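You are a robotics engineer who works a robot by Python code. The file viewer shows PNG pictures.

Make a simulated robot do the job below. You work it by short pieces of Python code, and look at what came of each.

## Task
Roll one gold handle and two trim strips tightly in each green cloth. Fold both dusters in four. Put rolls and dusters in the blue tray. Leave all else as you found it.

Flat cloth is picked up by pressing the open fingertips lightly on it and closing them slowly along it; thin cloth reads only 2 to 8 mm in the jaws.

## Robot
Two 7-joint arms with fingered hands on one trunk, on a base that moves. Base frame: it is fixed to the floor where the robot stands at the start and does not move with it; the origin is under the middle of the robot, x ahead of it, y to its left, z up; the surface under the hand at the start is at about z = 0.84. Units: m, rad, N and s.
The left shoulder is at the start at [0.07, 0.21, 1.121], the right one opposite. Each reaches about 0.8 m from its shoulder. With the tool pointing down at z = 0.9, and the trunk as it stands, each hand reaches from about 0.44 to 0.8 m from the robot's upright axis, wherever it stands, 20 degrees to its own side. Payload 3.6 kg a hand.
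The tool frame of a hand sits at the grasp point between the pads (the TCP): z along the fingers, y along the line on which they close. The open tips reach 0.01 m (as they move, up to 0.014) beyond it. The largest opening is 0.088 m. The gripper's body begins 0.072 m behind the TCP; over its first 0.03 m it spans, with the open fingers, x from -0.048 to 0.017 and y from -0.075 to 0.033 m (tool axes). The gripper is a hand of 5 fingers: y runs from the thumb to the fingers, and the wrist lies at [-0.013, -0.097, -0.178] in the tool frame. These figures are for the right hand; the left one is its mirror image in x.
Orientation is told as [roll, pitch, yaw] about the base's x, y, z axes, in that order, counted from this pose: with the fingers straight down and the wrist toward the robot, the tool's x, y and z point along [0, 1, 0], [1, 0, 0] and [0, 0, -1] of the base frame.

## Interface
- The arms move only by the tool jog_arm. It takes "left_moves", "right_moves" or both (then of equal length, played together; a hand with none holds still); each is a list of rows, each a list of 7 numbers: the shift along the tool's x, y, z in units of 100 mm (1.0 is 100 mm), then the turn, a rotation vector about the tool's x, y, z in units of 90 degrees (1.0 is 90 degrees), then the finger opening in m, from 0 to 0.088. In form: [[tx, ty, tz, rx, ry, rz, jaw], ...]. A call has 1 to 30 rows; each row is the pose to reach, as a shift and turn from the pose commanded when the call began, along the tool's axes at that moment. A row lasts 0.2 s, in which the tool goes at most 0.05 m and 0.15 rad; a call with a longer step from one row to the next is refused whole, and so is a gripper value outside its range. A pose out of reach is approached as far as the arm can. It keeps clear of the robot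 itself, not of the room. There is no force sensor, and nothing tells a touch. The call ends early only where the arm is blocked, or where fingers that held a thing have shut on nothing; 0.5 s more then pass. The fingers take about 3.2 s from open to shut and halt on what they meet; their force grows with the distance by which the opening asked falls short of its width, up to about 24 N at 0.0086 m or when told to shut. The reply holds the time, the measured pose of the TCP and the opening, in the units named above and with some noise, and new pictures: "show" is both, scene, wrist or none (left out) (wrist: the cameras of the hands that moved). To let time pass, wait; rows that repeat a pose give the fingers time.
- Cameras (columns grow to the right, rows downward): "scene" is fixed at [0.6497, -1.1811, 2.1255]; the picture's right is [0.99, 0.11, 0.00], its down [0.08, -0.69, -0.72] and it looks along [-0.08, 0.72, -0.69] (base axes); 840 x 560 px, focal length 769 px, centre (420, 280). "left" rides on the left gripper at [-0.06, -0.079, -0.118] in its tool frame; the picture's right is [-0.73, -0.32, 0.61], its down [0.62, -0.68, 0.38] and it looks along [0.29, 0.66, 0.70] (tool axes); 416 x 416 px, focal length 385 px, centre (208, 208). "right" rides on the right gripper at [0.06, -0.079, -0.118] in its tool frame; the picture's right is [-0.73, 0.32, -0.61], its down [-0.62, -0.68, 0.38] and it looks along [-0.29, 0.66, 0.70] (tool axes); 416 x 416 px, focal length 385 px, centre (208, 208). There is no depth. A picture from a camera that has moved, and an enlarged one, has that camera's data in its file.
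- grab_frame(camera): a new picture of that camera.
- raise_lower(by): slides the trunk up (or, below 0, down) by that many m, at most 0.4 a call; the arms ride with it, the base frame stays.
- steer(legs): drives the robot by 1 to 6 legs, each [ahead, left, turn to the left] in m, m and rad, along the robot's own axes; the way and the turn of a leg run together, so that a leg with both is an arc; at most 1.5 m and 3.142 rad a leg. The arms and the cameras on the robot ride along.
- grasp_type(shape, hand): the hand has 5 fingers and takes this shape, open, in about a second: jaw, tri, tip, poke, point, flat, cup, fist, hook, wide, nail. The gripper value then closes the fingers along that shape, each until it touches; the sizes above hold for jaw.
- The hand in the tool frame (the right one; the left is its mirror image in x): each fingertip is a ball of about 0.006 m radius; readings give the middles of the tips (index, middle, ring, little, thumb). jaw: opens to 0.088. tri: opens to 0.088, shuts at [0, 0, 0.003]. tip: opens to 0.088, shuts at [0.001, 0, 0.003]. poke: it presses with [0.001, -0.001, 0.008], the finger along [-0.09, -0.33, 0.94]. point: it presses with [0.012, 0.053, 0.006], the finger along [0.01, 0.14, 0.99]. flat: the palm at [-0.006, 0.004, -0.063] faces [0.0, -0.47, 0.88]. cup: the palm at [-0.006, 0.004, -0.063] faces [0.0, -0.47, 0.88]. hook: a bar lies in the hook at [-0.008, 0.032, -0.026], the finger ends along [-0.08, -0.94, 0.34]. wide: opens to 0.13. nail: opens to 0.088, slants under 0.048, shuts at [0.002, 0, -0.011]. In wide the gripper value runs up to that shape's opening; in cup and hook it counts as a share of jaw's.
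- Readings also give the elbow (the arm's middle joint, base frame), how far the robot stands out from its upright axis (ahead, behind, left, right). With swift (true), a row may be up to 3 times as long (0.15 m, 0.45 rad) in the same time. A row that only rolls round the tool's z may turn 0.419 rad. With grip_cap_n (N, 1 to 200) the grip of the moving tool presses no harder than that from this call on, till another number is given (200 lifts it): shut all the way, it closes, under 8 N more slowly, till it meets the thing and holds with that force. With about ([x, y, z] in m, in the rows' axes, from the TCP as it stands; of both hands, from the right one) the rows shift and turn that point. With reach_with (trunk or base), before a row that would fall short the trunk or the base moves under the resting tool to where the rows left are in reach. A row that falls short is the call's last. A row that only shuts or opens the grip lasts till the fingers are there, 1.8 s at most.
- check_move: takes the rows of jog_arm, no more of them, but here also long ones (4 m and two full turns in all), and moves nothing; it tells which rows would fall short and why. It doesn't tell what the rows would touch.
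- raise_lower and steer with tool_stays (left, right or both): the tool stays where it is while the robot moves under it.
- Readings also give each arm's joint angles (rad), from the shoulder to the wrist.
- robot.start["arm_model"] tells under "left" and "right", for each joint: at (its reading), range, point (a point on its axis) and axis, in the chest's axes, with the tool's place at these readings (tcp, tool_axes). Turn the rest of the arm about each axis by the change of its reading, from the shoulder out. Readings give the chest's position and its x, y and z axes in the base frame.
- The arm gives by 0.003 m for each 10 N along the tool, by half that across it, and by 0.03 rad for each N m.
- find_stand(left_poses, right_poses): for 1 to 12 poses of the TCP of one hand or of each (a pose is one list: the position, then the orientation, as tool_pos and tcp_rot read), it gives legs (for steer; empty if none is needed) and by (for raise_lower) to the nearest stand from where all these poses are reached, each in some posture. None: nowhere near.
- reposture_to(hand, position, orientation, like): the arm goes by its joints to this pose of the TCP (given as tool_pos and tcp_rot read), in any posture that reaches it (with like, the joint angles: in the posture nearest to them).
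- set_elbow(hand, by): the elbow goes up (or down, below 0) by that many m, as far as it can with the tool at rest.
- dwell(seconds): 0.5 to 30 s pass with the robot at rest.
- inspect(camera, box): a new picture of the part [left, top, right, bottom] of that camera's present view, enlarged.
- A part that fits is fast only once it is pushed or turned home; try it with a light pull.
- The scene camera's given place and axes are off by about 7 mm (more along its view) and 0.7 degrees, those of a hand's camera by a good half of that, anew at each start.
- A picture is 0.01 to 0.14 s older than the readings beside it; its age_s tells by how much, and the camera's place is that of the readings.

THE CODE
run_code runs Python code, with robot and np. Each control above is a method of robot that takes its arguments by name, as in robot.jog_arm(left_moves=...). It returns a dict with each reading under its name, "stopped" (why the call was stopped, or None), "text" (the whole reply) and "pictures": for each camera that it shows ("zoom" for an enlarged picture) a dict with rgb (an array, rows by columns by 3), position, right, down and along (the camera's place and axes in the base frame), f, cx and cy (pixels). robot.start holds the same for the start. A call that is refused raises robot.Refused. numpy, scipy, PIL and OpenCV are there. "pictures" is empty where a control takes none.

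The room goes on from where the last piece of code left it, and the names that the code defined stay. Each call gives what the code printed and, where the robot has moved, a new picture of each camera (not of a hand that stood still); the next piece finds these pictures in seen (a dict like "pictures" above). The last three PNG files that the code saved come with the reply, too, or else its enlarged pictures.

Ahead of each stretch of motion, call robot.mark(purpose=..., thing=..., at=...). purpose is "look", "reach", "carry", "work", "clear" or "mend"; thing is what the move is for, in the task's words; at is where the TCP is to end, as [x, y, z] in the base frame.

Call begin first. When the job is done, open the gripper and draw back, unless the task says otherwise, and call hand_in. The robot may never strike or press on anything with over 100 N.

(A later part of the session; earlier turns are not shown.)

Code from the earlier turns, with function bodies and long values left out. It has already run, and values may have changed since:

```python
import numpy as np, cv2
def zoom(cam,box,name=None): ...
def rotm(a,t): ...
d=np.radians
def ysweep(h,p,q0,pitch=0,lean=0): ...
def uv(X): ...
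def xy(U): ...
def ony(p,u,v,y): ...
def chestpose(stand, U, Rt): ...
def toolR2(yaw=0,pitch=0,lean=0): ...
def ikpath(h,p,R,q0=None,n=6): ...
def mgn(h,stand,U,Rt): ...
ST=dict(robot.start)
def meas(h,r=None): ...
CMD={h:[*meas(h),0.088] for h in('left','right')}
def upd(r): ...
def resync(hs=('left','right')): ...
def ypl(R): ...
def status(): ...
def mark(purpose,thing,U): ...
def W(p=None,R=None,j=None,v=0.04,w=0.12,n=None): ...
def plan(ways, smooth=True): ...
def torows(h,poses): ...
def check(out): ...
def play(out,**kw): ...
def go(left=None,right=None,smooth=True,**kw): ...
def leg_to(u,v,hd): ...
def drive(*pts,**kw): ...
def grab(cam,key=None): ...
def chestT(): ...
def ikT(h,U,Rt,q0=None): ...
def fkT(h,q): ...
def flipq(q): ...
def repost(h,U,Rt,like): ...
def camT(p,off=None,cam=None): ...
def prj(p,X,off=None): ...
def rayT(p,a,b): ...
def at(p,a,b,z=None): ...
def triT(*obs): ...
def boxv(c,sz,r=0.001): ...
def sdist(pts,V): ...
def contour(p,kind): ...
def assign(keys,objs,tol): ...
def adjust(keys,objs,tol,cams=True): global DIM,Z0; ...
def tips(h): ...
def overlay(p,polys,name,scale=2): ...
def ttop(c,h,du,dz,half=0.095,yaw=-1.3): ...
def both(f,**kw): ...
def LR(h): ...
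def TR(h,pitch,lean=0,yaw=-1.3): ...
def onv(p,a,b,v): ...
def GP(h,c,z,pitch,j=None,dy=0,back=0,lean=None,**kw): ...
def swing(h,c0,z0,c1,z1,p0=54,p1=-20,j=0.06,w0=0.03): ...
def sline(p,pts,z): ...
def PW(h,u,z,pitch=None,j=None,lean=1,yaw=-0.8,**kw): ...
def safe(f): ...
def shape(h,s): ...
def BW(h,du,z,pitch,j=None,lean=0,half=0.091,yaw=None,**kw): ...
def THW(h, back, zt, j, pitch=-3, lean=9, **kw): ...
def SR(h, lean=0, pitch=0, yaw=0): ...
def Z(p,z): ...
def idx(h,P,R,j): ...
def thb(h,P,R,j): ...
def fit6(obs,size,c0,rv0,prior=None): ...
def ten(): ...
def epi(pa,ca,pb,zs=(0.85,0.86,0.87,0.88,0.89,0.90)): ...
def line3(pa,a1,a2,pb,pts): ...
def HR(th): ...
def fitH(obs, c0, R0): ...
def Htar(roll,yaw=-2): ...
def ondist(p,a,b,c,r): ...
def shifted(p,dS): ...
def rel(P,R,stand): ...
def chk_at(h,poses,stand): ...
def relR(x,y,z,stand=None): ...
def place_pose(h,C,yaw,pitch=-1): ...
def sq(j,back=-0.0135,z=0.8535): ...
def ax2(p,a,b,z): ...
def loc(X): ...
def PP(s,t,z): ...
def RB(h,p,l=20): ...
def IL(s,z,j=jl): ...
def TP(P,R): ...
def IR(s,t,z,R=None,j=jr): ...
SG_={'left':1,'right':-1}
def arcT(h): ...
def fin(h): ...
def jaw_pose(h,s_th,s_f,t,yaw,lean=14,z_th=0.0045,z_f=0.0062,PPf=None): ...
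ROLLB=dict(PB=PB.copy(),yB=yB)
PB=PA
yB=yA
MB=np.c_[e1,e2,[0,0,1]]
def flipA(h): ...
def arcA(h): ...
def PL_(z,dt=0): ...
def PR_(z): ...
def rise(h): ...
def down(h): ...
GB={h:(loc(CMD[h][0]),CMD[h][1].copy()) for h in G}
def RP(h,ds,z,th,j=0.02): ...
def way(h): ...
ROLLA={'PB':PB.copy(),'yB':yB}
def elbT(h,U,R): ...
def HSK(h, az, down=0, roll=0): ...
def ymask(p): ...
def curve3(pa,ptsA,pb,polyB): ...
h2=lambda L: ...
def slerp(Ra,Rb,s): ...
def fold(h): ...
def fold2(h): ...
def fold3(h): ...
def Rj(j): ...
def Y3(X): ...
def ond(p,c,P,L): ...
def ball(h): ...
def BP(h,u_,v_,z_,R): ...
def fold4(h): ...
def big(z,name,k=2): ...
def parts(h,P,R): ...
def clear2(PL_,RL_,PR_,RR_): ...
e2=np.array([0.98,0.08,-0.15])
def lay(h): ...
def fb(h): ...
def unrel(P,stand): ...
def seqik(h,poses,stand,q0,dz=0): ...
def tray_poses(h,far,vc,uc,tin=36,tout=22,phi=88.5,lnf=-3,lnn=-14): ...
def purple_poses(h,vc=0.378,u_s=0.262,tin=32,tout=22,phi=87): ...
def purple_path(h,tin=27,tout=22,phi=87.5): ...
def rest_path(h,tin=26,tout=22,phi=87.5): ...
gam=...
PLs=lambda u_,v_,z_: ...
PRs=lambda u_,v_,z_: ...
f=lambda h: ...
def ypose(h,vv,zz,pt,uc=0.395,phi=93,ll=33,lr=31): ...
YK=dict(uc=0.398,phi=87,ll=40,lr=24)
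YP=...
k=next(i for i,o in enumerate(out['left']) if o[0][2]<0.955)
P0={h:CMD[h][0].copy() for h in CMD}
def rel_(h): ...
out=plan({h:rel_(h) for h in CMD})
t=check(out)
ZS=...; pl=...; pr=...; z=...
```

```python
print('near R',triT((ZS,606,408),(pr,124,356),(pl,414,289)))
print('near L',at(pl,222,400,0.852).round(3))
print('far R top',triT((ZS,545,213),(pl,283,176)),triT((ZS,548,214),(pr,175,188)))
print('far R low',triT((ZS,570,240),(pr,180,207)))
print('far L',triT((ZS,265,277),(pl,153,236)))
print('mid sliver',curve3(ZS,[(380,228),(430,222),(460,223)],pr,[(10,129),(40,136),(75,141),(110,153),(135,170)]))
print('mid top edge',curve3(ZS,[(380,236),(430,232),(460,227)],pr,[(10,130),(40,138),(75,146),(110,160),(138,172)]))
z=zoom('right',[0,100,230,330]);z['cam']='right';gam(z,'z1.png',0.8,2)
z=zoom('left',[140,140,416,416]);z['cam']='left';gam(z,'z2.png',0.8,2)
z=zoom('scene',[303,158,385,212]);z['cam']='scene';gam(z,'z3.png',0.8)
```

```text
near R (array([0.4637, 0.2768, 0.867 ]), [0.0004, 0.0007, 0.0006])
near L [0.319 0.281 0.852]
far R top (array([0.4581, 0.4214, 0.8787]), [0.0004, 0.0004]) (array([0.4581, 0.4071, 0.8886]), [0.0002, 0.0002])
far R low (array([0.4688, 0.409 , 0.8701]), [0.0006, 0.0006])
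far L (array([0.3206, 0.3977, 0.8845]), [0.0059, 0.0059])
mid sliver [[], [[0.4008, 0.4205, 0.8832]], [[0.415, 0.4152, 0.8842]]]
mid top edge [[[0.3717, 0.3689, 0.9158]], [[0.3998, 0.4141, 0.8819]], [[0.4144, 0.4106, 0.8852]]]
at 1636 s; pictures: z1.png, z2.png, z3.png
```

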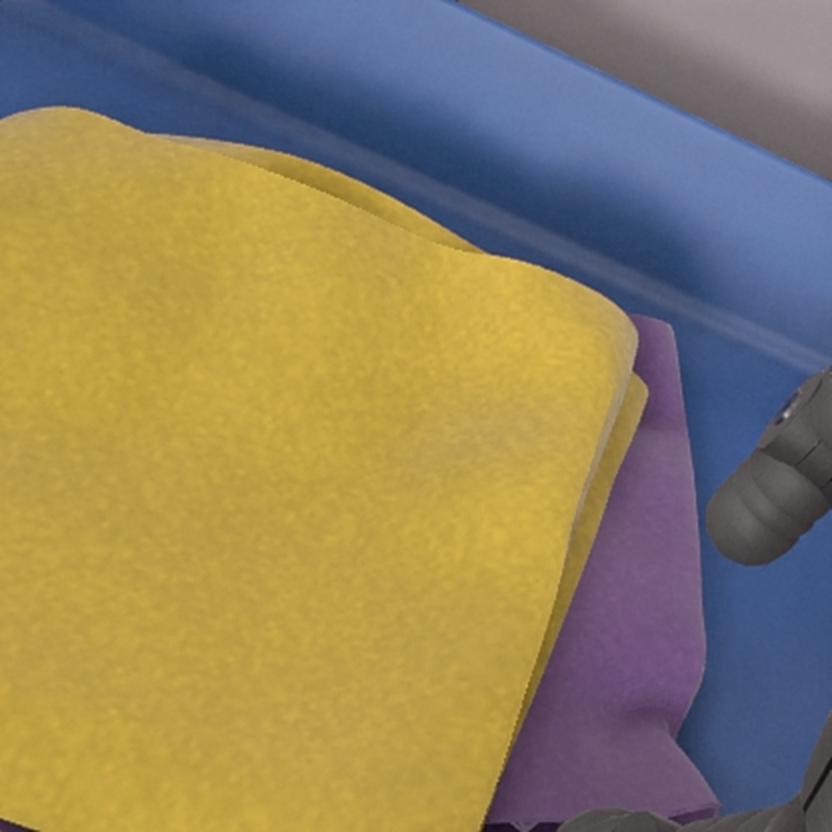

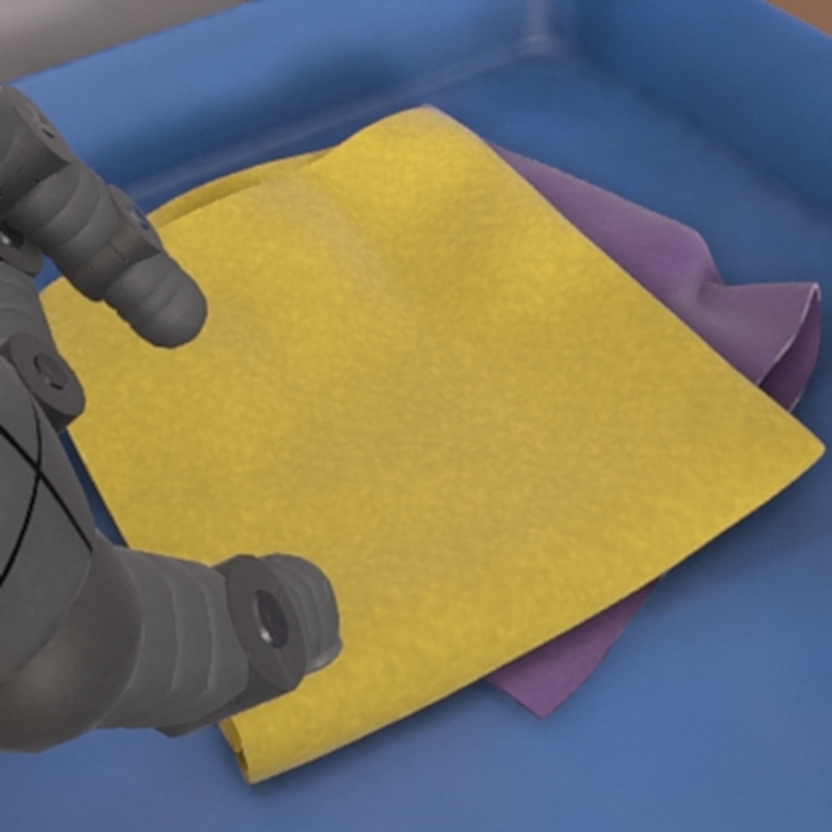

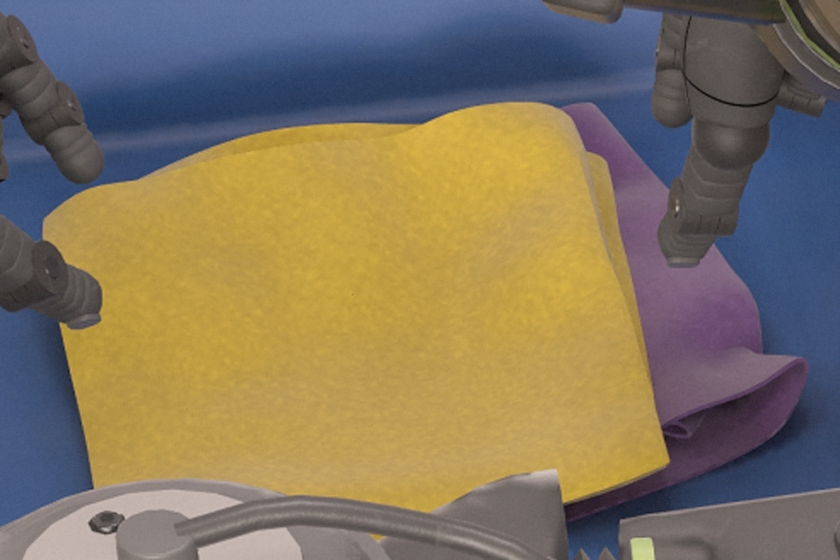

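```python
print(ROLLA,ROLLB,PB,yB,SG_)
print({h:(np.round(GB[h][0],4),ypl(GB[h][1])) for h in GB})
z=zoom('scene',[330,262,450,372],'z1.png');z['cam']='scene';ZB=z
z=zoom('scene',[355,355,495,495],'z2.png');z['cam']='scene';ZA=z
```

```text
{'PB': array([ 0.4265, -0.4238,  0.8415]), 'yB': np.float64(-2.5117735116996442)} {'PB': array([ 0.4097, -0.1224,  0.8415]), 'yB': np.float64(-6.656455132498905)} [ 0.4265 -0.4238  0.8415] -2.5117735116996442 {'left': 1, 'right': -1}
{'left': (array([-0.0004,  0.0781,  0.0103]), array([ -2.9,  -3.7, -14. ])), 'right': (array([ 0.0006, -0.0777,  0.0103]), array([-2.2, -4.2, 14.3]))}
at 1636 s; pictures: z1.png, z2.png
```

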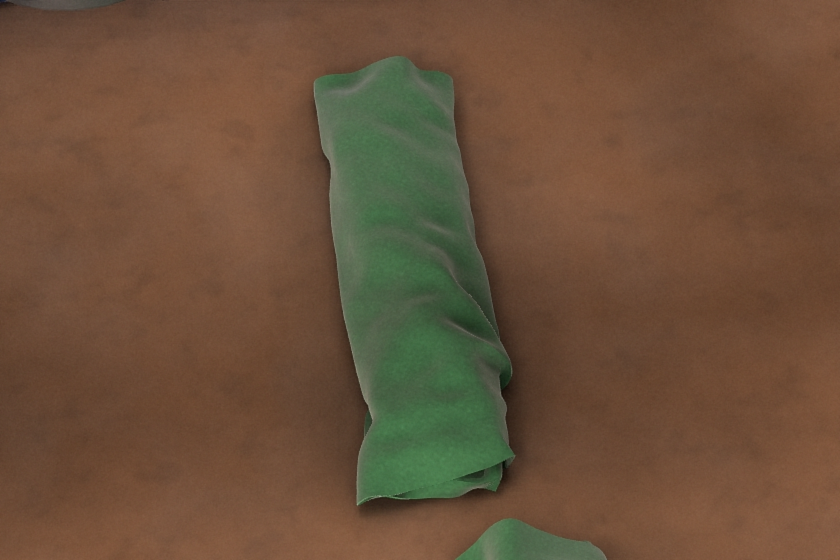

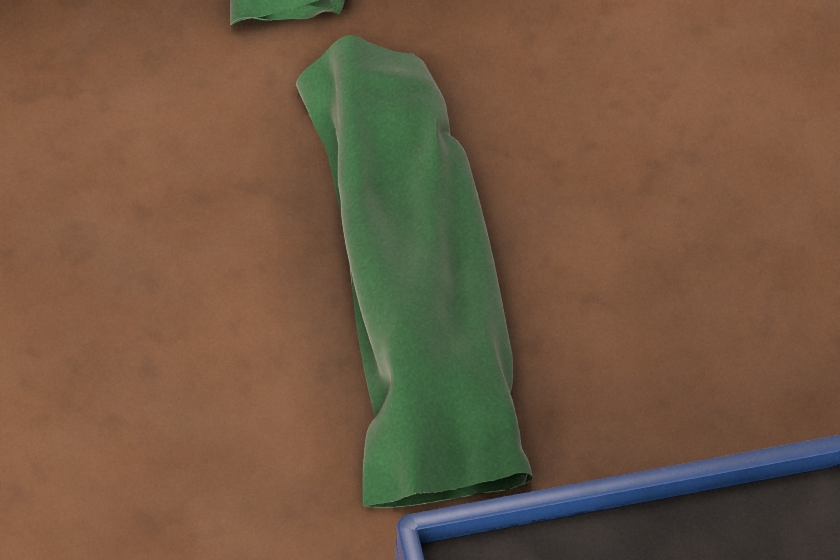

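```python
def roll_place(h,vf,t,lean,uc=0.387,phi=88.5,thmax=45):
    M=rotm([0,0,1],d(phi));P=[]
    for ds,z_,th in ((-0.09,0.15,0.6),(-0.055,0.085,1),(-0.03,0.065,1),(-0.012,0.042,0.8),(-0.003,0.026,0.45),(0,0.015,0.2)):
        P.append((np.array([uc,vf,0.846+z_])+M@[ds,t,0],rotm(M[:,1],d(th*thmax))@TR(h,-4,lean,phi)))
    return P
for st in ((0.085,-0.165,78),(0.04,-0.18,70),(0.0,-0.2,65),(0.0,-0.25,75),(-0.03,-0.15,55)):
  for vf in (0.235,0.16):
    s=f'two {st} {vf}'
    for h in CMD:
        r=seqik(h,roll_place(h,vf,0.078*SG_[h],14),st,ST[h+'_joint angles']);s+=f" | {h} e {max(a[0] for a in r):.3f} m {min(a[1] for a in r):.2f} ez {min(a[2][2] for a in r):.2f} ev {max(a[2][1] for a in r):.2f}"
    print(s)
for st in ((0.085,-0.165,78),(0.05,-0.16,60),(0.05,-0.14,45),(0.0,-0.14,45),(0.0,-0.1,35),(0.05,-0.1,30)):
  for vf in (0.235,0.16):
    h='right';r=seqik(h,roll_place(h,vf,0,5),st,ST[h+'_joint angles']);print(f"one {st} {vf} e {max(a[0] for a in r):.3f} m {[round(float(a[1]),2) for a in r]} ez {min(a[2][2] for a in r):.2f}")
```

```text
two (0.085, -0.165, 78) 0.235 | left e 0.000 m 0.22 ez 1.17 ev 0.24 | right e 0.012 m 0.02 ez 1.10 ev -0.04
two (0.085, -0.165, 78) 0.16 | left e 0.000 m 0.15 ez 1.19 ev 0.23 | right e 0.049 m 0.02 ez 1.11 ev -0.11
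two (0.04, -0.18, 70) 0.235 | left e 0.000 m 0.21 ez 1.17 ev 0.24 | right e 0.000 m 0.05 ez 1.10 ev -0.04
two (0.04, -0.18, 70) 0.16 | left e 0.000 m 0.16 ez 1.19 ev 0.24 | right e 0.017 m 0.02 ez 1.10 ev -0.12
two (0.0, -0.2, 65) 0.235 | left e 0.000 m 0.23 ez 1.16 ev 0.23 | right e 0.003 m 0.02 ez 1.09 ev -0.04
two (0.0, -0.2, 65) 0.16 | left e 0.000 m 0.18 ez 1.18 ev 0.22 | right e 0.000 m 0.04 ez 1.10 ev -0.12
two (0.0, -0.25, 75) 0.235 | left e 0.000 m 0.15 ez 1.12 ev 0.14 | right e 0.011 m 0.02 ez 1.09 ev -0.04
two (0.0, -0.25, 75) 0.16 | left e 0.000 m 0.18 ez 1.14 ev 0.14 | right e 0.011 m 0.02 ez 1.10 ev -0.12
two (-0.03, -0.15, 55) 0.235 | left e 0.000 m 0.17 ez 1.18 ev 0.30 | right e 0.012 m 0.02 ez 1.08 ev -0.03
two (-0.03, -0.15, 55) 0.16 | left e 0.000 m 0.14 ez 1.19 ev 0.28 | right e 0.000 m 0.04 ez 1.09 ev -0.11
one (0.085, -0.165, 78) 0.235 e 0.000 m [0.05, 0.09, 0.13, 0.22, 0.33, 0.31] ez 1.10
one (0.085, -0.165, 78) 0.16 e 0.057 m [0.02, 0.03, 0.1, 0.17, 0.15, 0.06] ez 1.10
one (0.05, -0.16, 60) 0.235 e 0.000 m [0.2, 0.13, 0.15, 0.26, 0.41, 0.5] ez 1.10
one (0.05, -0.16, 60) 0.16 e 0.000 m [0.15, 0.14, 0.18, 0.27, 0.38, 0.33] ez 1.10
one (0.05, -0.14, 45) 0.235 e 0.000 m [0.25, 0.13, 0.13, 0.26, 0.44, 0.54] ez 1.10
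one (0.05, -0.14, 45) 0.16 e 0.000 m [0.24, 0.17, 0.19, 0.31, 0.43, 0.49] ez 1.10
one (0.0, -0.14, 45) 0.235 e 0.000 m [0.23, 0.09, 0.09, 0.23, 0.43, 0.56] ez 1.10
one (0.0, -0.14, 45) 0.16 e 0.000 m [0.21, 0.14, 0.16, 0.28, 0.43, 0.54] ez 1.10
one (0.0, -0.1, 35) 0.235 e 0.000 m [0.24, 0.1, 0.09, 0.23, 0.44, 0.57] ez 1.10
one (0.0, -0.1, 35) 0.16 e 0.000 m [0.24, 0.15, 0.17, 0.29, 0.45, 0.56] ez 1.10
one (0.05, -0.1, 30) 0.235 e 0.000 m [0.27, 0.11, 0.1, 0.23, 0.45, 0.57] ez 1.10
one (0.05, -0.1, 30) 0.16 e 0.000 m [0.27, 0.18, 0.19, 0.32, 0.47, 0.55] ez 1.10
at 1636 s; pictures: none, as the robot has not moved
```

```python
def roll_place(h,vf,t,lean,uc=0.387,phi=88.5,thmax=45):
    M=rotm([0,0,1],d(phi));P=[]
    for ds,z_,th in ((-0.05,0.15,0.5),(-0.05,0.085,1),(-0.03,0.065,1),(-0.012,0.042,0.8),(-0.003,0.026,0.45),(0,0.015,0.2)):
        P.append((np.array([uc,vf,0.846+z_])+M@[ds,t,0],rotm(M[:,1],d(th*thmax))@TR(h,-4,lean,phi)))
    return P
res=[]
for st in ((0.085,-0.17,78),(0.08,-0.17,88),(0.04,-0.19,70),(0.04,-0.2,82),(0.06,-0.18,62),(0.0,-0.2,65),(0.0,-0.24,78),(0.03,-0.17,55)):
 for dz in (0,0.1):
  for tm in (30,42):
    m={};er=0
    for vf in (0.235,0.16):
      for h in CMD:
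        r=seqik(h,roll_place(h,vf,0.078*SG_[h],14,thmax=tm),st,ST[h+'_joint angles'],dz);m[h[0]+str(vf)]=[round(float(a[1]),2) for a in r];er=max(er,max(a[0] for a in r))
    res.append((min(min(x) for x in m.values()),st,dz,tm,round(float(er),3),m))
res.sort(key=lambda r:-r[0])
for r in res[:8]: print(r)
```

```text
(0.15, (0.0, -0.2, 65), 0, 30, 0.0, {'l0.235': [0.24, 0.33, 0.33, 0.32, 0.27, 0.2], 'r0.235': [0.25, 0.17, 0.21, 0.32, 0.49, 0.64], 'l0.16': [0.24, 0.35, 0.34, 0.31, 0.22, 0.15], 'r0.16': [0.21, 0.16, 0.21, 0.33, 0.51, 0.67]})
(0.14, (0.04, -0.19, 70), 0, 30, 0.0, {'l0.235': [0.26, 0.35, 0.35, 0.34, 0.27, 0.2], 'r0.235': [0.23, 0.18, 0.23, 0.35, 0.53, 0.68], 'l0.16': [0.26, 0.35, 0.36, 0.32, 0.22, 0.14], 'r0.16': [0.18, 0.14, 0.2, 0.34, 0.54, 0.53]})
(0.11, (0.085, -0.17, 78), 0, 30, 0.0, {'l0.235': [0.28, 0.37, 0.37, 0.35, 0.27, 0.19], 'r0.235': [0.18, 0.14, 0.2, 0.34, 0.54, 0.49], 'l0.16': [0.26, 0.31, 0.33, 0.31, 0.21, 0.12], 'r0.16': [0.18, 0.11, 0.13, 0.3, 0.31, 0.27]})
(0.11, (0.04, -0.2, 82), 0.1, 42, 0.0, {'l0.235': [0.2, 0.2, 0.18, 0.18, 0.19, 0.19], 'r0.235': [0.34, 0.16, 0.21, 0.37, 0.66, 0.84], 'l0.16': [0.12, 0.19, 0.19, 0.18, 0.16, 0.11], 'r0.16': [0.39, 0.16, 0.19, 0.39, 0.65, 0.61]})
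(0.11, (0.06, -0.18, 62), 0, 42, 0.0, {'l0.235': [0.26, 0.36, 0.35, 0.35, 0.26, 0.16], 'r0.235': [0.23, 0.11, 0.13, 0.25, 0.45, 0.63], 'l0.16': [0.29, 0.42, 0.4, 0.35, 0.22, 0.11], 'r0.16': [0.19, 0.11, 0.15, 0.27, 0.45, 0.57]})
(0.11, (0.0, -0.2, 65), 0.1, 42, 0.0, {'l0.235': [0.24, 0.34, 0.35, 0.36, 0.29, 0.2], 'r0.235': [0.3, 0.14, 0.15, 0.29, 0.53, 0.74], 'l0.16': [0.23, 0.37, 0.37, 0.33, 0.22, 0.11], 'r0.16': [0.31, 0.17, 0.21, 0.34, 0.58, 0.81]})
(0.1, (0.06, -0.18, 62), 0, 30, 0.0, {'l0.235': [0.25, 0.35, 0.34, 0.31, 0.22, 0.14], 'r0.235': [0.28, 0.22, 0.26, 0.37, 0.53, 0.66], 'l0.16': [0.27, 0.37, 0.35, 0.29, 0.18, 0.1], 'r0.16': [0.24, 0.2, 0.25, 0.37, 0.53, 0.55]})
(0.1, (0.0, -0.24, 78), 0.1, 30, 0.0, {'l0.235': [0.17, 0.15, 0.13, 0.12, 0.13, 0.13], 'r0.235': [0.43, 0.29, 0.32, 0.46, 0.68, 0.85], 'l0.16': [0.1, 0.14, 0.15, 0.14, 0.13, 0.11], 'r0.16': [0.45, 0.33, 0.36, 0.52, 0.76, 0.87]})
at 1636 s; pictures: none, as the robot has not moved
```

```python
def setframe(Rf):
    global PB,yB,MB,e2
    PB=np.array(Rf['PB'],float);yB=float(Rf['yB']);MB=rotm([0,0,1],d(yB));e2=MB[:,1]
setframe(ROLLA)
for nm,c,zz in (('rear',(338,150),0.856),('rear',(345,235),0.856),('rear',(362,320),0.856),('rear',(388,378),0.856),('tail',(355,305),0.842),('tail',(372,400),0.842),('tail',(318,125),0.842),('front',(448,125),0.852),('front',(466,155),0.852),('front',(490,250),0.852),('front',(512,360),0.852),('front',(513,400),0.852),('endR',(364,505),0.842),('endR',(532,478),0.846),('endL',(296,82),0.843),('endL',(415,55),0.855)):
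    print(nm,loc(at(ZA,*c,zz)))
STA=(-0.05,-0.29,-8)
G={h:jaw_pose(h,-0.019,0.079,0.078*SG_[h],yB,lean=14,z_th=0.0035,z_f=0.006) for h in CMD};print({h:(G[h][0].round(3),round(G[h][2],4),G[h][3]) for h in G})
for h in CMD:
    r=seqik(h,[(G[h][0]+[0,0,0.12],G[h][1]),(G[h][0],G[h][1])],STA,ST[h+'_joint angles']);print(h,[(round(float(a[1]),2),a[2].round(2)) for a in r])
```

```text
rear [0.001  0.0703 0.0145]
rear [-0.0042  0.0162  0.0145]
rear [-0.0043 -0.0362  0.0145]
rear [ 0.0026 -0.0717  0.0145]
tail [-0.0047 -0.0171  0.0005]
tail [-0.0057 -0.0737  0.0005]
tail [-0.0052  0.0992  0.0005]
front [0.0612 0.0796 0.0105]
front [0.0668 0.0586 0.0105]
front [ 0.0674 -0.0028  0.0105]
front [ 0.0651 -0.0694  0.0105]
front [ 0.061  -0.092   0.0105]
endR [-0.0193 -0.1307  0.0005]
endR [ 0.0622 -0.1326  0.0045]
endL [-0.0125  0.1293  0.0015]
endL [0.0521 0.127  0.0135]
{'left': (array([ 0.46 , -0.347,  0.85 ]), 0.086, np.float64(-4.25)), 'right': (array([ 0.453, -0.503,  0.85 ]), 0.086, np.float64(-4.25))}
left [(0.24, array([ 0.33, -0.  ,  1.2 ])), (0.25, array([ 0.35, -0.01,  1.11]))]
right [(0.37, array([ 0.15, -0.77,  1.12])), (0.51, array([ 0.15, -0.77,  1.07]))]
at 1636 s; pictures: none, as the robot has not moved
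```

```python
G={h:jaw_pose(h,-0.017,0.077,0.078*SG_[h],yB,lean=14,z_th=0.0033,z_f=0.006) for h in CMD}
mark('reach','green roll',G['left'][0])
pre={h:rel(G[h][0]+[-0.01,0,0.125],G[h][1],STA) for h in CMD}
out=plan({h:[W(*pre[h],0.07,v=0.04)] for h in CMD});t=check(out);print(t[:100],{h:pre[h][0].round(3) for h in pre})
if t.startswith('every row') and safe(lambda:play(out)):
    shape('left','jaw');shape('right','jaw')
    r=drive(STA);status()
    z=zoom('scene',[355,355,495,495],'z2.png');z['cam']='scene';ZA=z
```

```text
every row is in reach
left fingertips at the last pose, as now bent (base frame): [[0.057, 0.398, 0. {'left': array([0.178, 0.335, 0.975]), 'right': array([0.333, 0.318, 0.975])}
left jaw 0.0803 [[-0.0052, 0.0491, 0.0017], [0.0095, 0.0448, 0.0037], [0.0226, 0.0449, 0.0006], [0.0353, 0.0407, -0.0131], [-0.0006, -0.0496, 0.0006]]
right jaw 0.08 [[0.005, 0.0493, 0.0023], [-0.0087, 0.0424, 0.0036], [-0.0228, 0.0437, 0.0008], [-0.0366, 0.0392, -0.0123], [0.0004, -0.0504, 0.0009]]
t 1643.4 stopped None stand [-0.049 -0.29 ] -8.2 chest z 1.1227
  left [ 0.4497 -0.3469  0.9742] [ -2.5  -4.4 -14. ] w 0.0825 err mm [0. 0. 0.] 0.0 q [ 1.91  0.52 -1.88  2.09  0.97 -1.21  1.93] elb [ 0.33 -0.    1.21]
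  right [ 0.4427 -0.5032  0.9746] [-2.5 -4.6 14. ] w 0.0831 err mm [0. 0. 0.] 0.0 q [ 1.65  1.02 -1.62  2.13  1.05 -1.03  1.25] elb [ 0.14 -0.78  1.14]
at 1643 s; pictures: scene, right, left, z2.png
```

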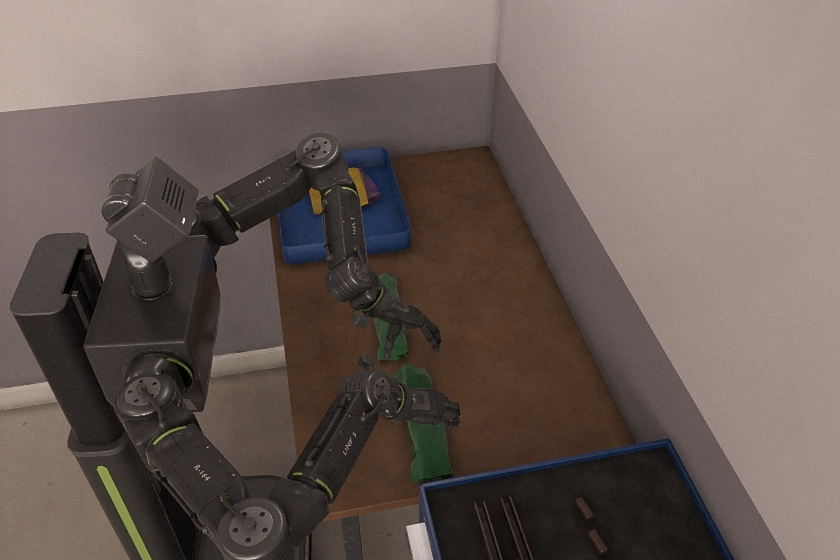

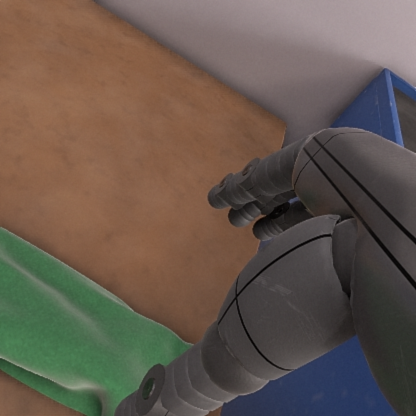

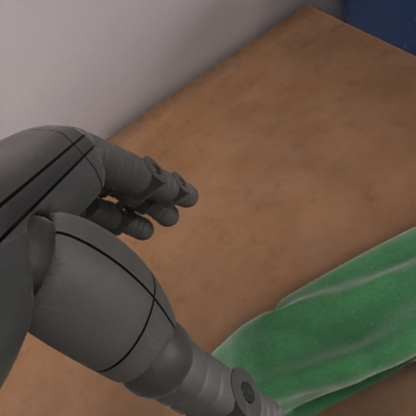

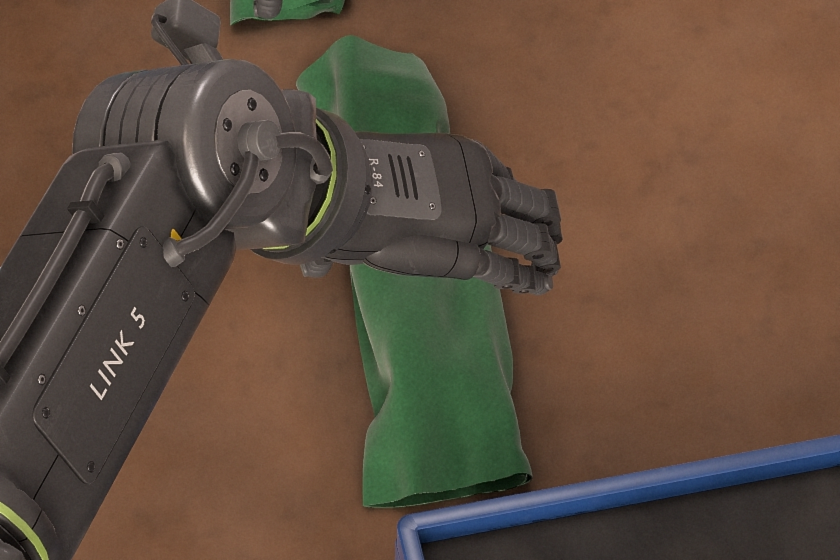

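```python
mark('reach','green roll',G['left'][0])
out=plan({h:[W(G[h][0]+[0,0,0.045],G[h][1],G[h][2],v=0.03),W(G[h][0]+[0,0,0.012],v=0.015),W(G[h][0]+[0,0,0.001],v=0.006)] for h in CMD});t=check(out);print(t[:60])
if t.startswith('every row'):
    safe(lambda:play(out));status()
    for h in CMD: print(h,[loc(x).tolist() for x in tips(h)])
    z=zoom('scene',[355,355,495,495],'z2.png');z['cam']='scene';ZA=z
    pl=grab('left');pr=grab('right')
```

```text
every row is in reach
left fingertips at the last pose, as n
t 1645.5 stopped None stand [-0.049 -0.29 ] -8.1 chest z 1.1235
  left [ 0.4599 -0.3459  0.8515] [ -2.5  -4.3 -14.1] w 0.0806 err mm [0.2 0.9 0.6] 0.2 q [ 1.64  0.47 -2.01  1.99  0.62 -1.13  2.06] elb [ 0.35 -0.02  1.13]
  right [ 0.4529 -0.5031  0.8513] [-2.5 -4.6 14. ] w 0.0812 err mm [0.1 0.3 0.4] 0.1 q [ 1.39  0.96 -1.72  2.02  0.69 -0.84  1.38] elb [ 0.15 -0.77  1.08]
left [[0.0768, 0.0735, 0.0115], [0.0775, 0.0877, 0.0087], [0.0775, 0.1012, 0.0082], [0.0752, 0.1175, 0.0195], [-0.0166, 0.0784, 0.0041]]
right [[0.0766, -0.0729, 0.0118], [0.0764, -0.0858, 0.0088], [0.0769, -0.1005, 0.0077], [0.0739, -0.1163, 0.0193], [-0.0174, -0.0783, 0.0041]]
at 1646 s; pictures: scene, right, left, z2.png
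```

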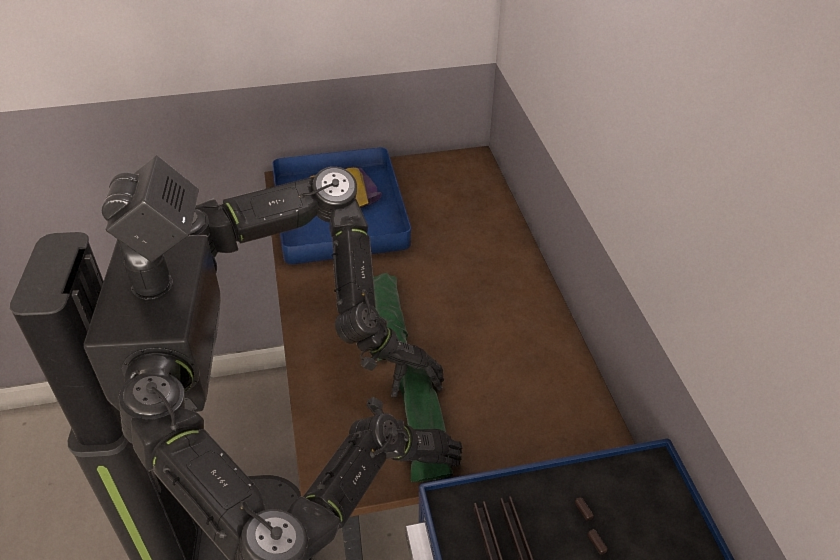

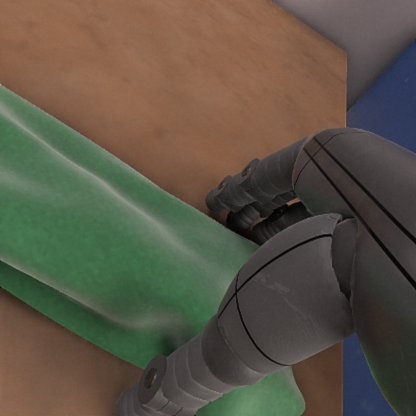

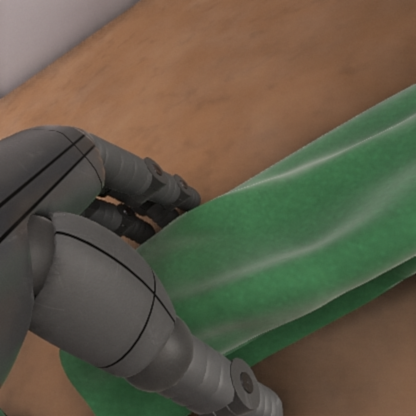

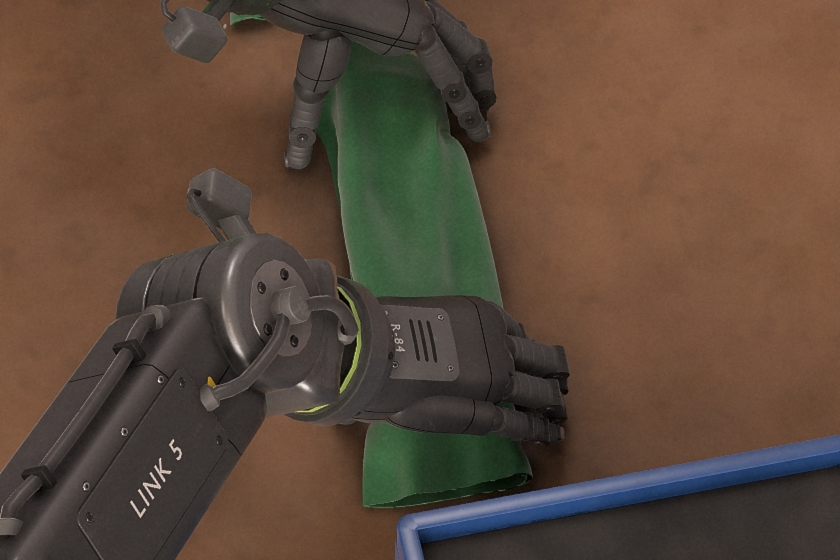

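```python
f=lambda h:[W(G[h][0]+[0,0,-0.0003],j=0.07,n=2),W(G[h][0]+[0,0,-0.001],j=0.02,n=12),W(n=1)]
safe(lambda:both(f,smooth=False,grip_cap_n=14));status()
for h in CMD: print(h,[loc(x).tolist() for x in tips(h)])
z=zoom('scene',[355,355,495,495],'z2.png');z['cam']='scene';ZA=z
pl=grab('left');pr=grab('right')
```

```text
t 1651.6 stopped None stand [-0.049 -0.29 ] -8.1 chest z 1.1235
  left [ 0.4584 -0.3463  0.8522] [ -2.6  -4.1 -14.1] w 0.0471 err mm [-1.3  0.5  3.3] 0.4 q [ 1.64  0.47 -2.01  1.99  0.63 -1.13  2.05] elb [ 0.35 -0.02  1.13]
  right [ 0.452  -0.5024  0.852 ] [-2.4 -4.2 14.1] w 0.0477 err mm [-0.8  1.   3.1] 0.4 q [ 1.39  0.96 -1.72  2.02  0.71 -0.84  1.37] elb [ 0.15 -0.77  1.08]
left [[0.0589, 0.0728, 0.0106], [0.0597, 0.0871, 0.0078], [0.0583, 0.1011, 0.0073], [0.0557, 0.1159, 0.0132], [-0.0015, 0.0758, 0.0057]]
right [[0.0601, -0.0719, 0.0117], [0.0606, -0.0859, 0.0072], [0.06, -0.1001, 0.0071], [0.0558, -0.1146, 0.0137], [-0.0011, -0.0765, 0.0057]]
at 1652 s; pictures: scene, right, left, z2.png
```

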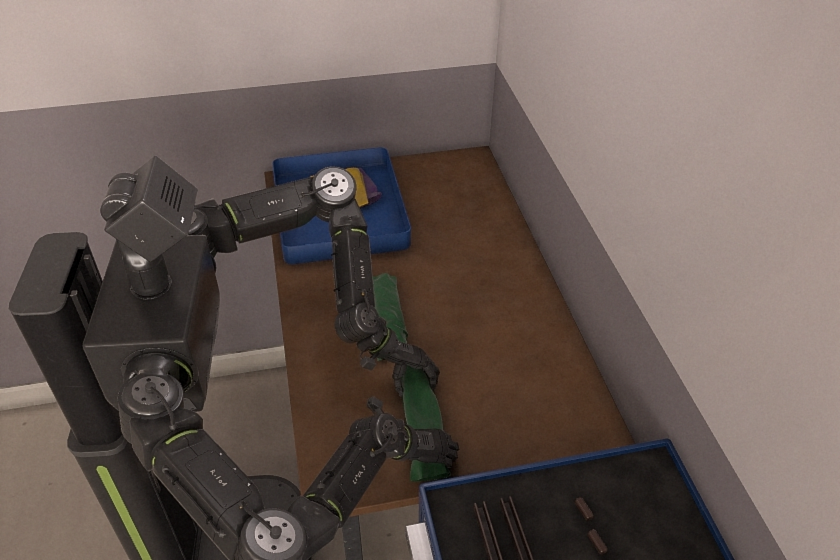

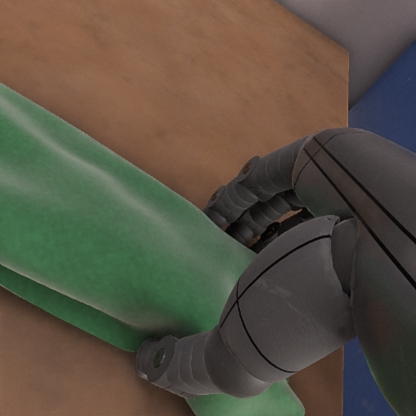

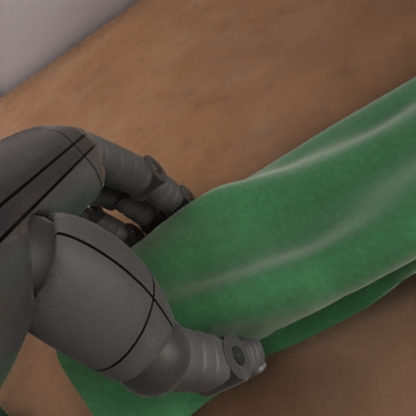

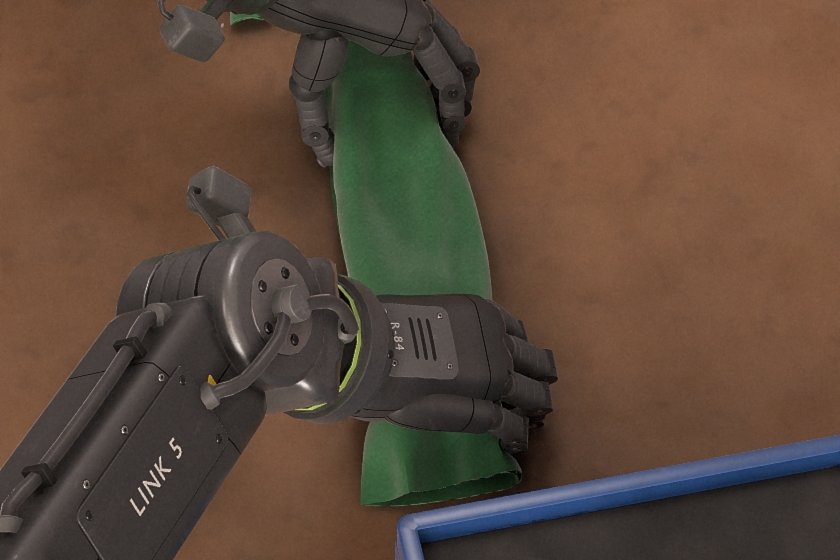

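```python
for h in CMD: CMD[h][2]=0.02
GB={h:(loc(CMD[h][0]),CMD[h][1].copy()) for h in CMD}
mark('carry','green roll',PP(0.03,0.078,0.075))
safe(lambda:both(lambda h:[W(CMD[h][0]+[0,0,0.018],v=0.006),W(CMD[h][0]+[0,0,0.065],v=0.012)],grip_cap_n=14));status()
z=zoom('scene',[355,335,495,495],'z2.png');z['cam']='scene';ZA=z
pl=grab('left');pr=grab('right')
```

```text
STOP stopped in row 7 (right hand): the held thing left the tool; the commanded pose is now the measured one [] t: 1653.9
left_tool_pos: [0.5455, -0.1825, 0.914]
left_tcp_rot: [-0.246, -0.077, 0.281]
left_grip_width: 0.0248
left_shape: jaw
left_fingertips: [[-0.0049, 0.0181, 0.0026], [0.0092, 0.0217, 0.0035], [0.0229, 0.0249, -0.0008], [0.0364, 0.0211, -0.0093], [0.0001, -0.0124, 0.0008]]
left_joint angles: [1.77, 0.497, -1.946, 2.047, 0.789, -1.166, 1.99]
left_elbow: [0.327, 0.102, 1.169]
right_tool_pos: [0.589, -0.3329, 0.9142]
right_tcp_rot: [0.244, -0.08, 0.279]
right_grip_width: 0.0201
right_shape: jaw
right_fingertips: [[0.0056, 0.0143, 0.0023], [-0.0082, 0.0157, 0.0035], [-0.0227, 0.021, 0.0004],
t 1653.9 stopped stopped in row 7 (right hand): the held thing left the tool; the commanded pose is now the measured one stand [-0.049 -0.29 ] -8.1 chest z 1.1239
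  left [ 0.4594 -0.3462  0.914 ] [ -2.4  -4.4 -14.1] w 0.0248 err mm [-0.3  0.7  0.1] 0.2 q [ 1.77  0.5  -1.95  2.05  0.79 -1.17  1.99] elb [ 0.34 -0.01  1.17]
  right [ 0.4529 -0.5026  0.9142] [-2.5 -4.6 14. ] w 0.0201 err mm [0.1 0.8 0.3] 0.1 q [ 1.52  0.99 -1.67  2.08  0.87 -0.93  1.3 ] elb [ 0.15 -0.77  1.11]
t 1653.9 stopped stopped in row 7 (right hand): the held thing left the tool; the commanded pose is now the measured one stand [-0.049 -0.29 ] -8.1 chest z 1.1239
  left [ 0.4594 -0.3462  0.914 ] [ -2.4  -4.4 -14.1] w 0.0248 err mm [0. 0. 0.] 0.0 q [ 1.77  0.5  -1.95  2.05  0.79 -1.17  1.99] elb [ 0.34 -0.01  1.17]
  right [ 0.4529 -0.5026  0.9142] [-2.5 -4.6 14. ] w 0.0201 err mm [0. 0. 0.] 0.0 q [ 1.52  0.99 -1.67  2.08  0.87 -0.93  1.3 ] elb [ 0.15 -0.77  1.11]
at 1654 s; pictures: scene, right, left, z2.png
```

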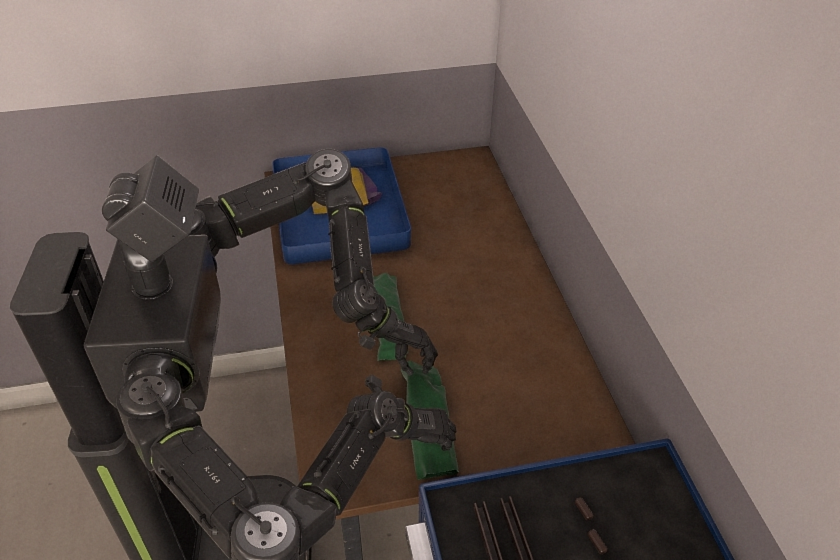

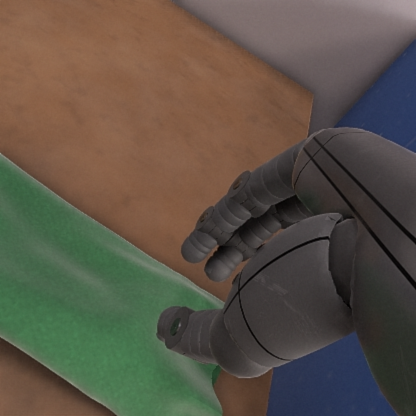

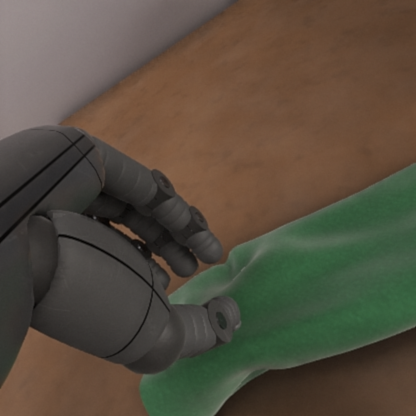

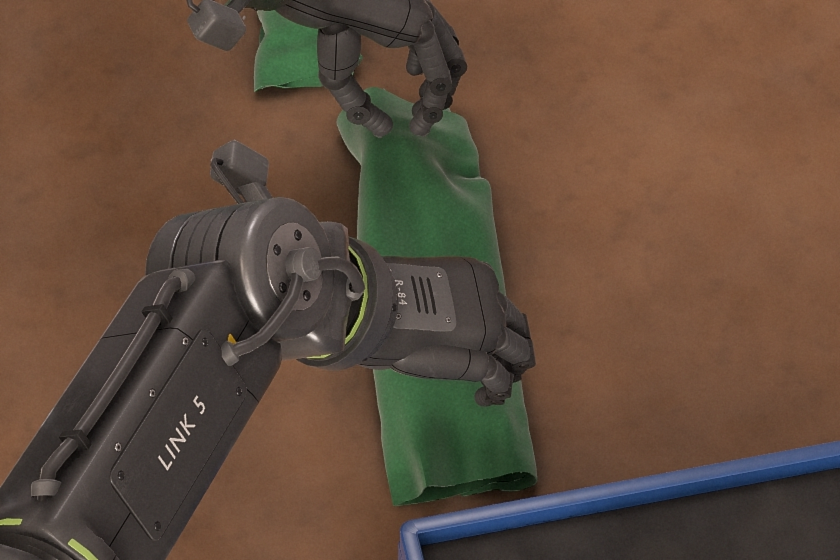

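```python
z=zoom('scene',[385,435,475,495]);z['cam']='scene';ZA2=z;gam(z,'z1.png',0.7)
z=zoom('left',[100,150,416,416]);z['cam']='left';gam(z,'z2.png',0.7,2);ZL=z
z=zoom('right',[0,150,266,416]);z['cam']='right';gam(z,'z3.png',0.7,2);ZR=z
for nm,c,zz in (('rear',(360,190),0.858),('rear',(357,240),0.858),('rear',(374,390),0.856),('rear',(383,440),0.856),('front',(492,185),0.852),('front',(499,250),0.852),('front',(527,420),0.852),('endR',(393,504),0.842),('endR',(537,484),0.844),('endL',(337,120),0.85),('endL',(465,120),0.85)):
    print(nm,loc(at(ZA,*c,zz)))
```

```text
rear [0.009  0.0758 0.0165]
rear [0.0012 0.0397 0.0165]
rear [-0.0061 -0.063   0.0145]
rear [-0.0066 -0.0959  0.0145]
front [0.0886 0.0705 0.0105]
front [0.0831 0.0226 0.0105]
front [ 0.0751 -0.0945  0.0105]
endR [-0.0066 -0.128   0.0005]
endR [ 0.0733 -0.1306  0.0025]
endL [0.0049 0.1379 0.0085]
endL [0.0826 0.1243 0.0085]
at 1655 s; pictures: z1.png, z2.png, z3.png
```

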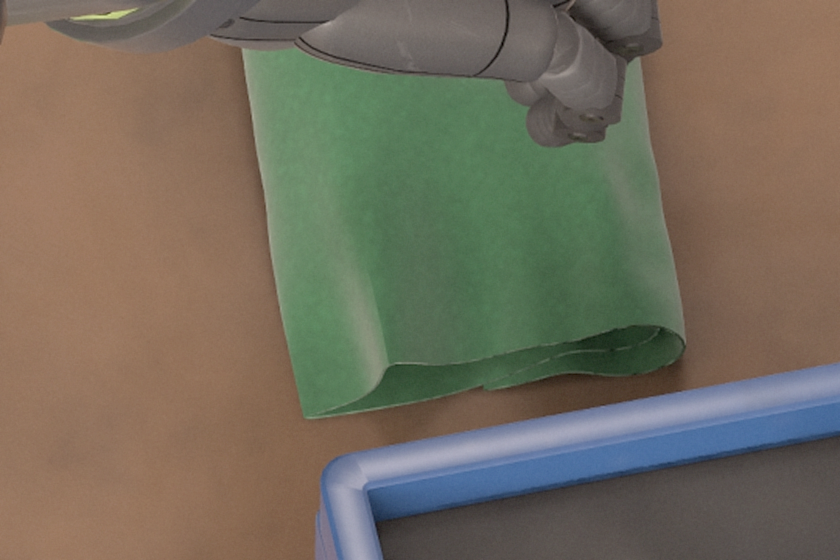

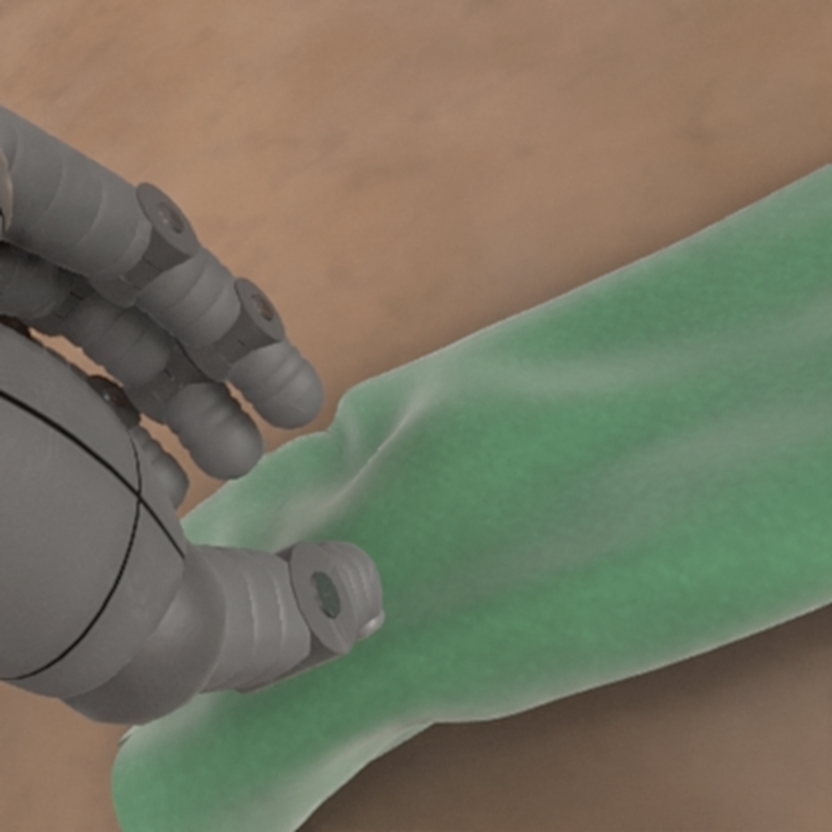

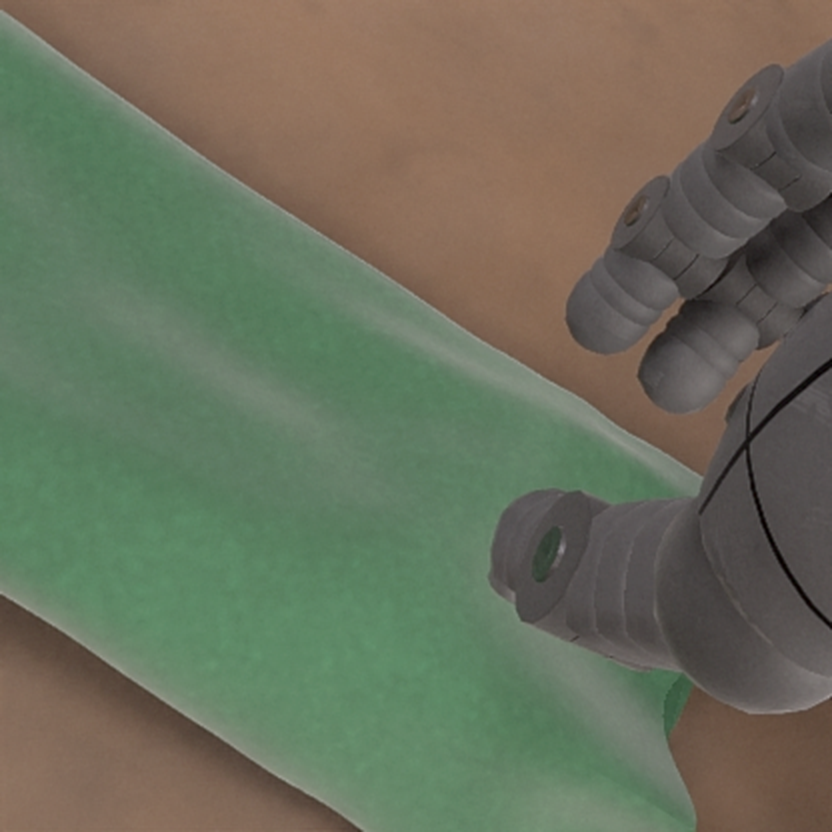

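```python
ROLLA2={'PB':PP(0.0,0.0,0.0),'yB':yB-5.0};setframe(ROLLA2)
for nm,c,zz in (('rear',(360,190),0.856),('rear',(357,240),0.856),('rear',(374,390),0.852),('rear',(383,440),0.85),('front',(492,185),0.852),('front',(499,250),0.852),('front',(527,420),0.852),('endR',(393,504),0.842),('endR',(537,484),0.844),('endL',(337,120),0.85),('endL',(465,120),0.85)):
    print(nm,loc(at(ZA,*c,zz)))
print('L rear',[loc(at(ZL,a/2,b/2,0.855)).tolist() for a,b in ((820,607),(650,672),(490,718),(430,724),(330,795))])
print('L front',[loc(at(ZL,a/2,b/2,0.856)).tolist() for a,b in ((820,170),(600,280),(360,382),(325,432),(200,510))])
print('R rear',[loc(at(ZR,a/2,b/2,0.852)).tolist() for a,b in ((5,597),(180,712),(350,825))])
print('R front',[loc(at(ZR,a/2,b/2,0.856)).tolist() for a,b in ((5,12),(250,195),(480,352),(690,470))])
print('rear tri',curve3(ZA,[(360,190),(357,240)],ZL,h2([(830,602),(650,672),(490,718),(430,724),(330,795)])))
# tip offsets in the tool frame at the two openings seen
print(ST['left_fingertips'],ST['right_fingertips'])
```

```text
rear [0.0025 0.0779 0.0145]
rear [-0.0021  0.0412  0.0145]
rear [-0.0004 -0.0606  0.0105]
rear [ 0.0021 -0.0923  0.0085]
front [0.0821 0.078  0.0105]
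front [0.0808 0.0297 0.0105]
front [ 0.083  -0.0876  0.0105]
endR [ 0.0045 -0.1281  0.0005]
endR [ 0.0844 -0.1237  0.0025]
endL [-0.0072  0.1378  0.0085]
endL [0.0714 0.131  0.0085]
L rear [[-0.0019, 0.0187, 0.0135], [-0.0012, 0.0473, 0.0135], [0.0018, 0.0751, 0.0135], [0.0047, 0.0855, 0.0135], [0.0001, 0.1067, 0.0135]]
L front [[0.0762, -0.0283, 0.0145], [0.0755, 0.0205, 0.0145], [0.0794, 0.0769, 0.0145], [0.0711, 0.0881, 0.0145], [0.0667, 0.121, 0.0145]]
R rear [[-0.0003, -0.0227, 0.0105], [-0.0004, -0.0512, 0.0105], [-0.0006, -0.0795, 0.0105]]
R front [[0.0769, 0.0461, 0.0145], [0.074, -0.008, 0.0145], [0.074, -0.0576, 0.0145], [0.0785, -0.102, 0.0145]]
rear tri [[[0.4392, -0.3466, 0.8556]], [[0.4295, -0.3841, 0.8579]]]
[[-0.0049, 0.0181, 0.0026], [0.0092, 0.0217, 0.0035], [0.0229, 0.0249, -0.0008], [0.0364, 0.0211, -0.0093], [0.0001, -0.0124, 0.0008]] [[0.0056, 0.0143, 0.0023], [-0.0082, 0.0157, 0.0035], [-0.0227, 0.021, 0.0004], [-0.0361, 0.0169, -0.0103], [0.0001, -0.0095, 0.0012]]
at 1655 s; pictures: none, as the robot has not moved
```

```python
def grip_pose(h,s_th,t,z_th,j,pitch=-2.0,lean=14):
    R=TR(h,pitch,lean,yB);return PP(s_th,t,z_th)-R@np.array([0,-(j+0.012)/2,0.001]),R
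TT={'left':0.080,'right':-0.076}
mark('mend','green roll',grip_pose('left',-0.009,TT['left'],0.003,0.088)[0])
f=lambda h:[W(*grip_pose(h,-0.012,TT[h],0.05,0.088),0.088,n=9),W(*grip_pose(h,-0.0125,TT[h],0.02,0.088),v=0.012),W(*grip_pose(h,-0.0085,TT[h],0.008,0.088),v=0.006),W(*grip_pose(h,-0.0085,TT[h],0.0033,0.088),v=0.004)]
out=plan({h:f(h) for h in CMD},smooth=False);t=check(out);print(t[:60])
if t.startswith('every row'):
    safe(lambda:play(out));status()
    for h in CMD: print(h,[loc(x).tolist() for x in tips(h)])
    z=zoom('scene',[355,355,495,495],'z2.png');z['cam']='scene';ZA=z
    pl=grab('left');pr=grab('right')
```

```text
every row is in reach
left fingertips at the last pose, as n
t 1658.7 stopped None stand [-0.049 -0.29 ] -8.1 chest z 1.1234
  left [ 0.4777 -0.3495  0.8503] [ -7.6  -2.2 -13.9] w 0.0818 err mm [-0.4  0.2  2.8] 0.2 q [ 1.64  0.48 -2.    1.89  0.7  -0.99  1.9 ] elb [ 0.35 -0.01  1.13]
  right [ 0.4571 -0.5045  0.8496] [-7.5 -2.2 14. ] w 0.0797 err mm [-0.5  0.3  2.1] 0.2 q [ 1.38  0.93 -1.69  2.    0.72 -0.92  1.44] elb [ 0.16 -0.76  1.08]
left [[0.0892, 0.0745, 0.0086], [0.0912, 0.0883, 0.006], [0.0917, 0.1021, 0.004], [0.0876, 0.1196, 0.0164], [-0.009, 0.0806, 0.0062]]
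right [[0.0903, -0.0703, 0.0088], [0.0916, -0.0839, 0.0049], [0.091, -0.0978, 0.0053], [0.0891, -0.1148, 0.0164], [-0.0082, -0.0754, 0.0059]]
at 1659 s; pictures: scene, right, left, z2.png
```

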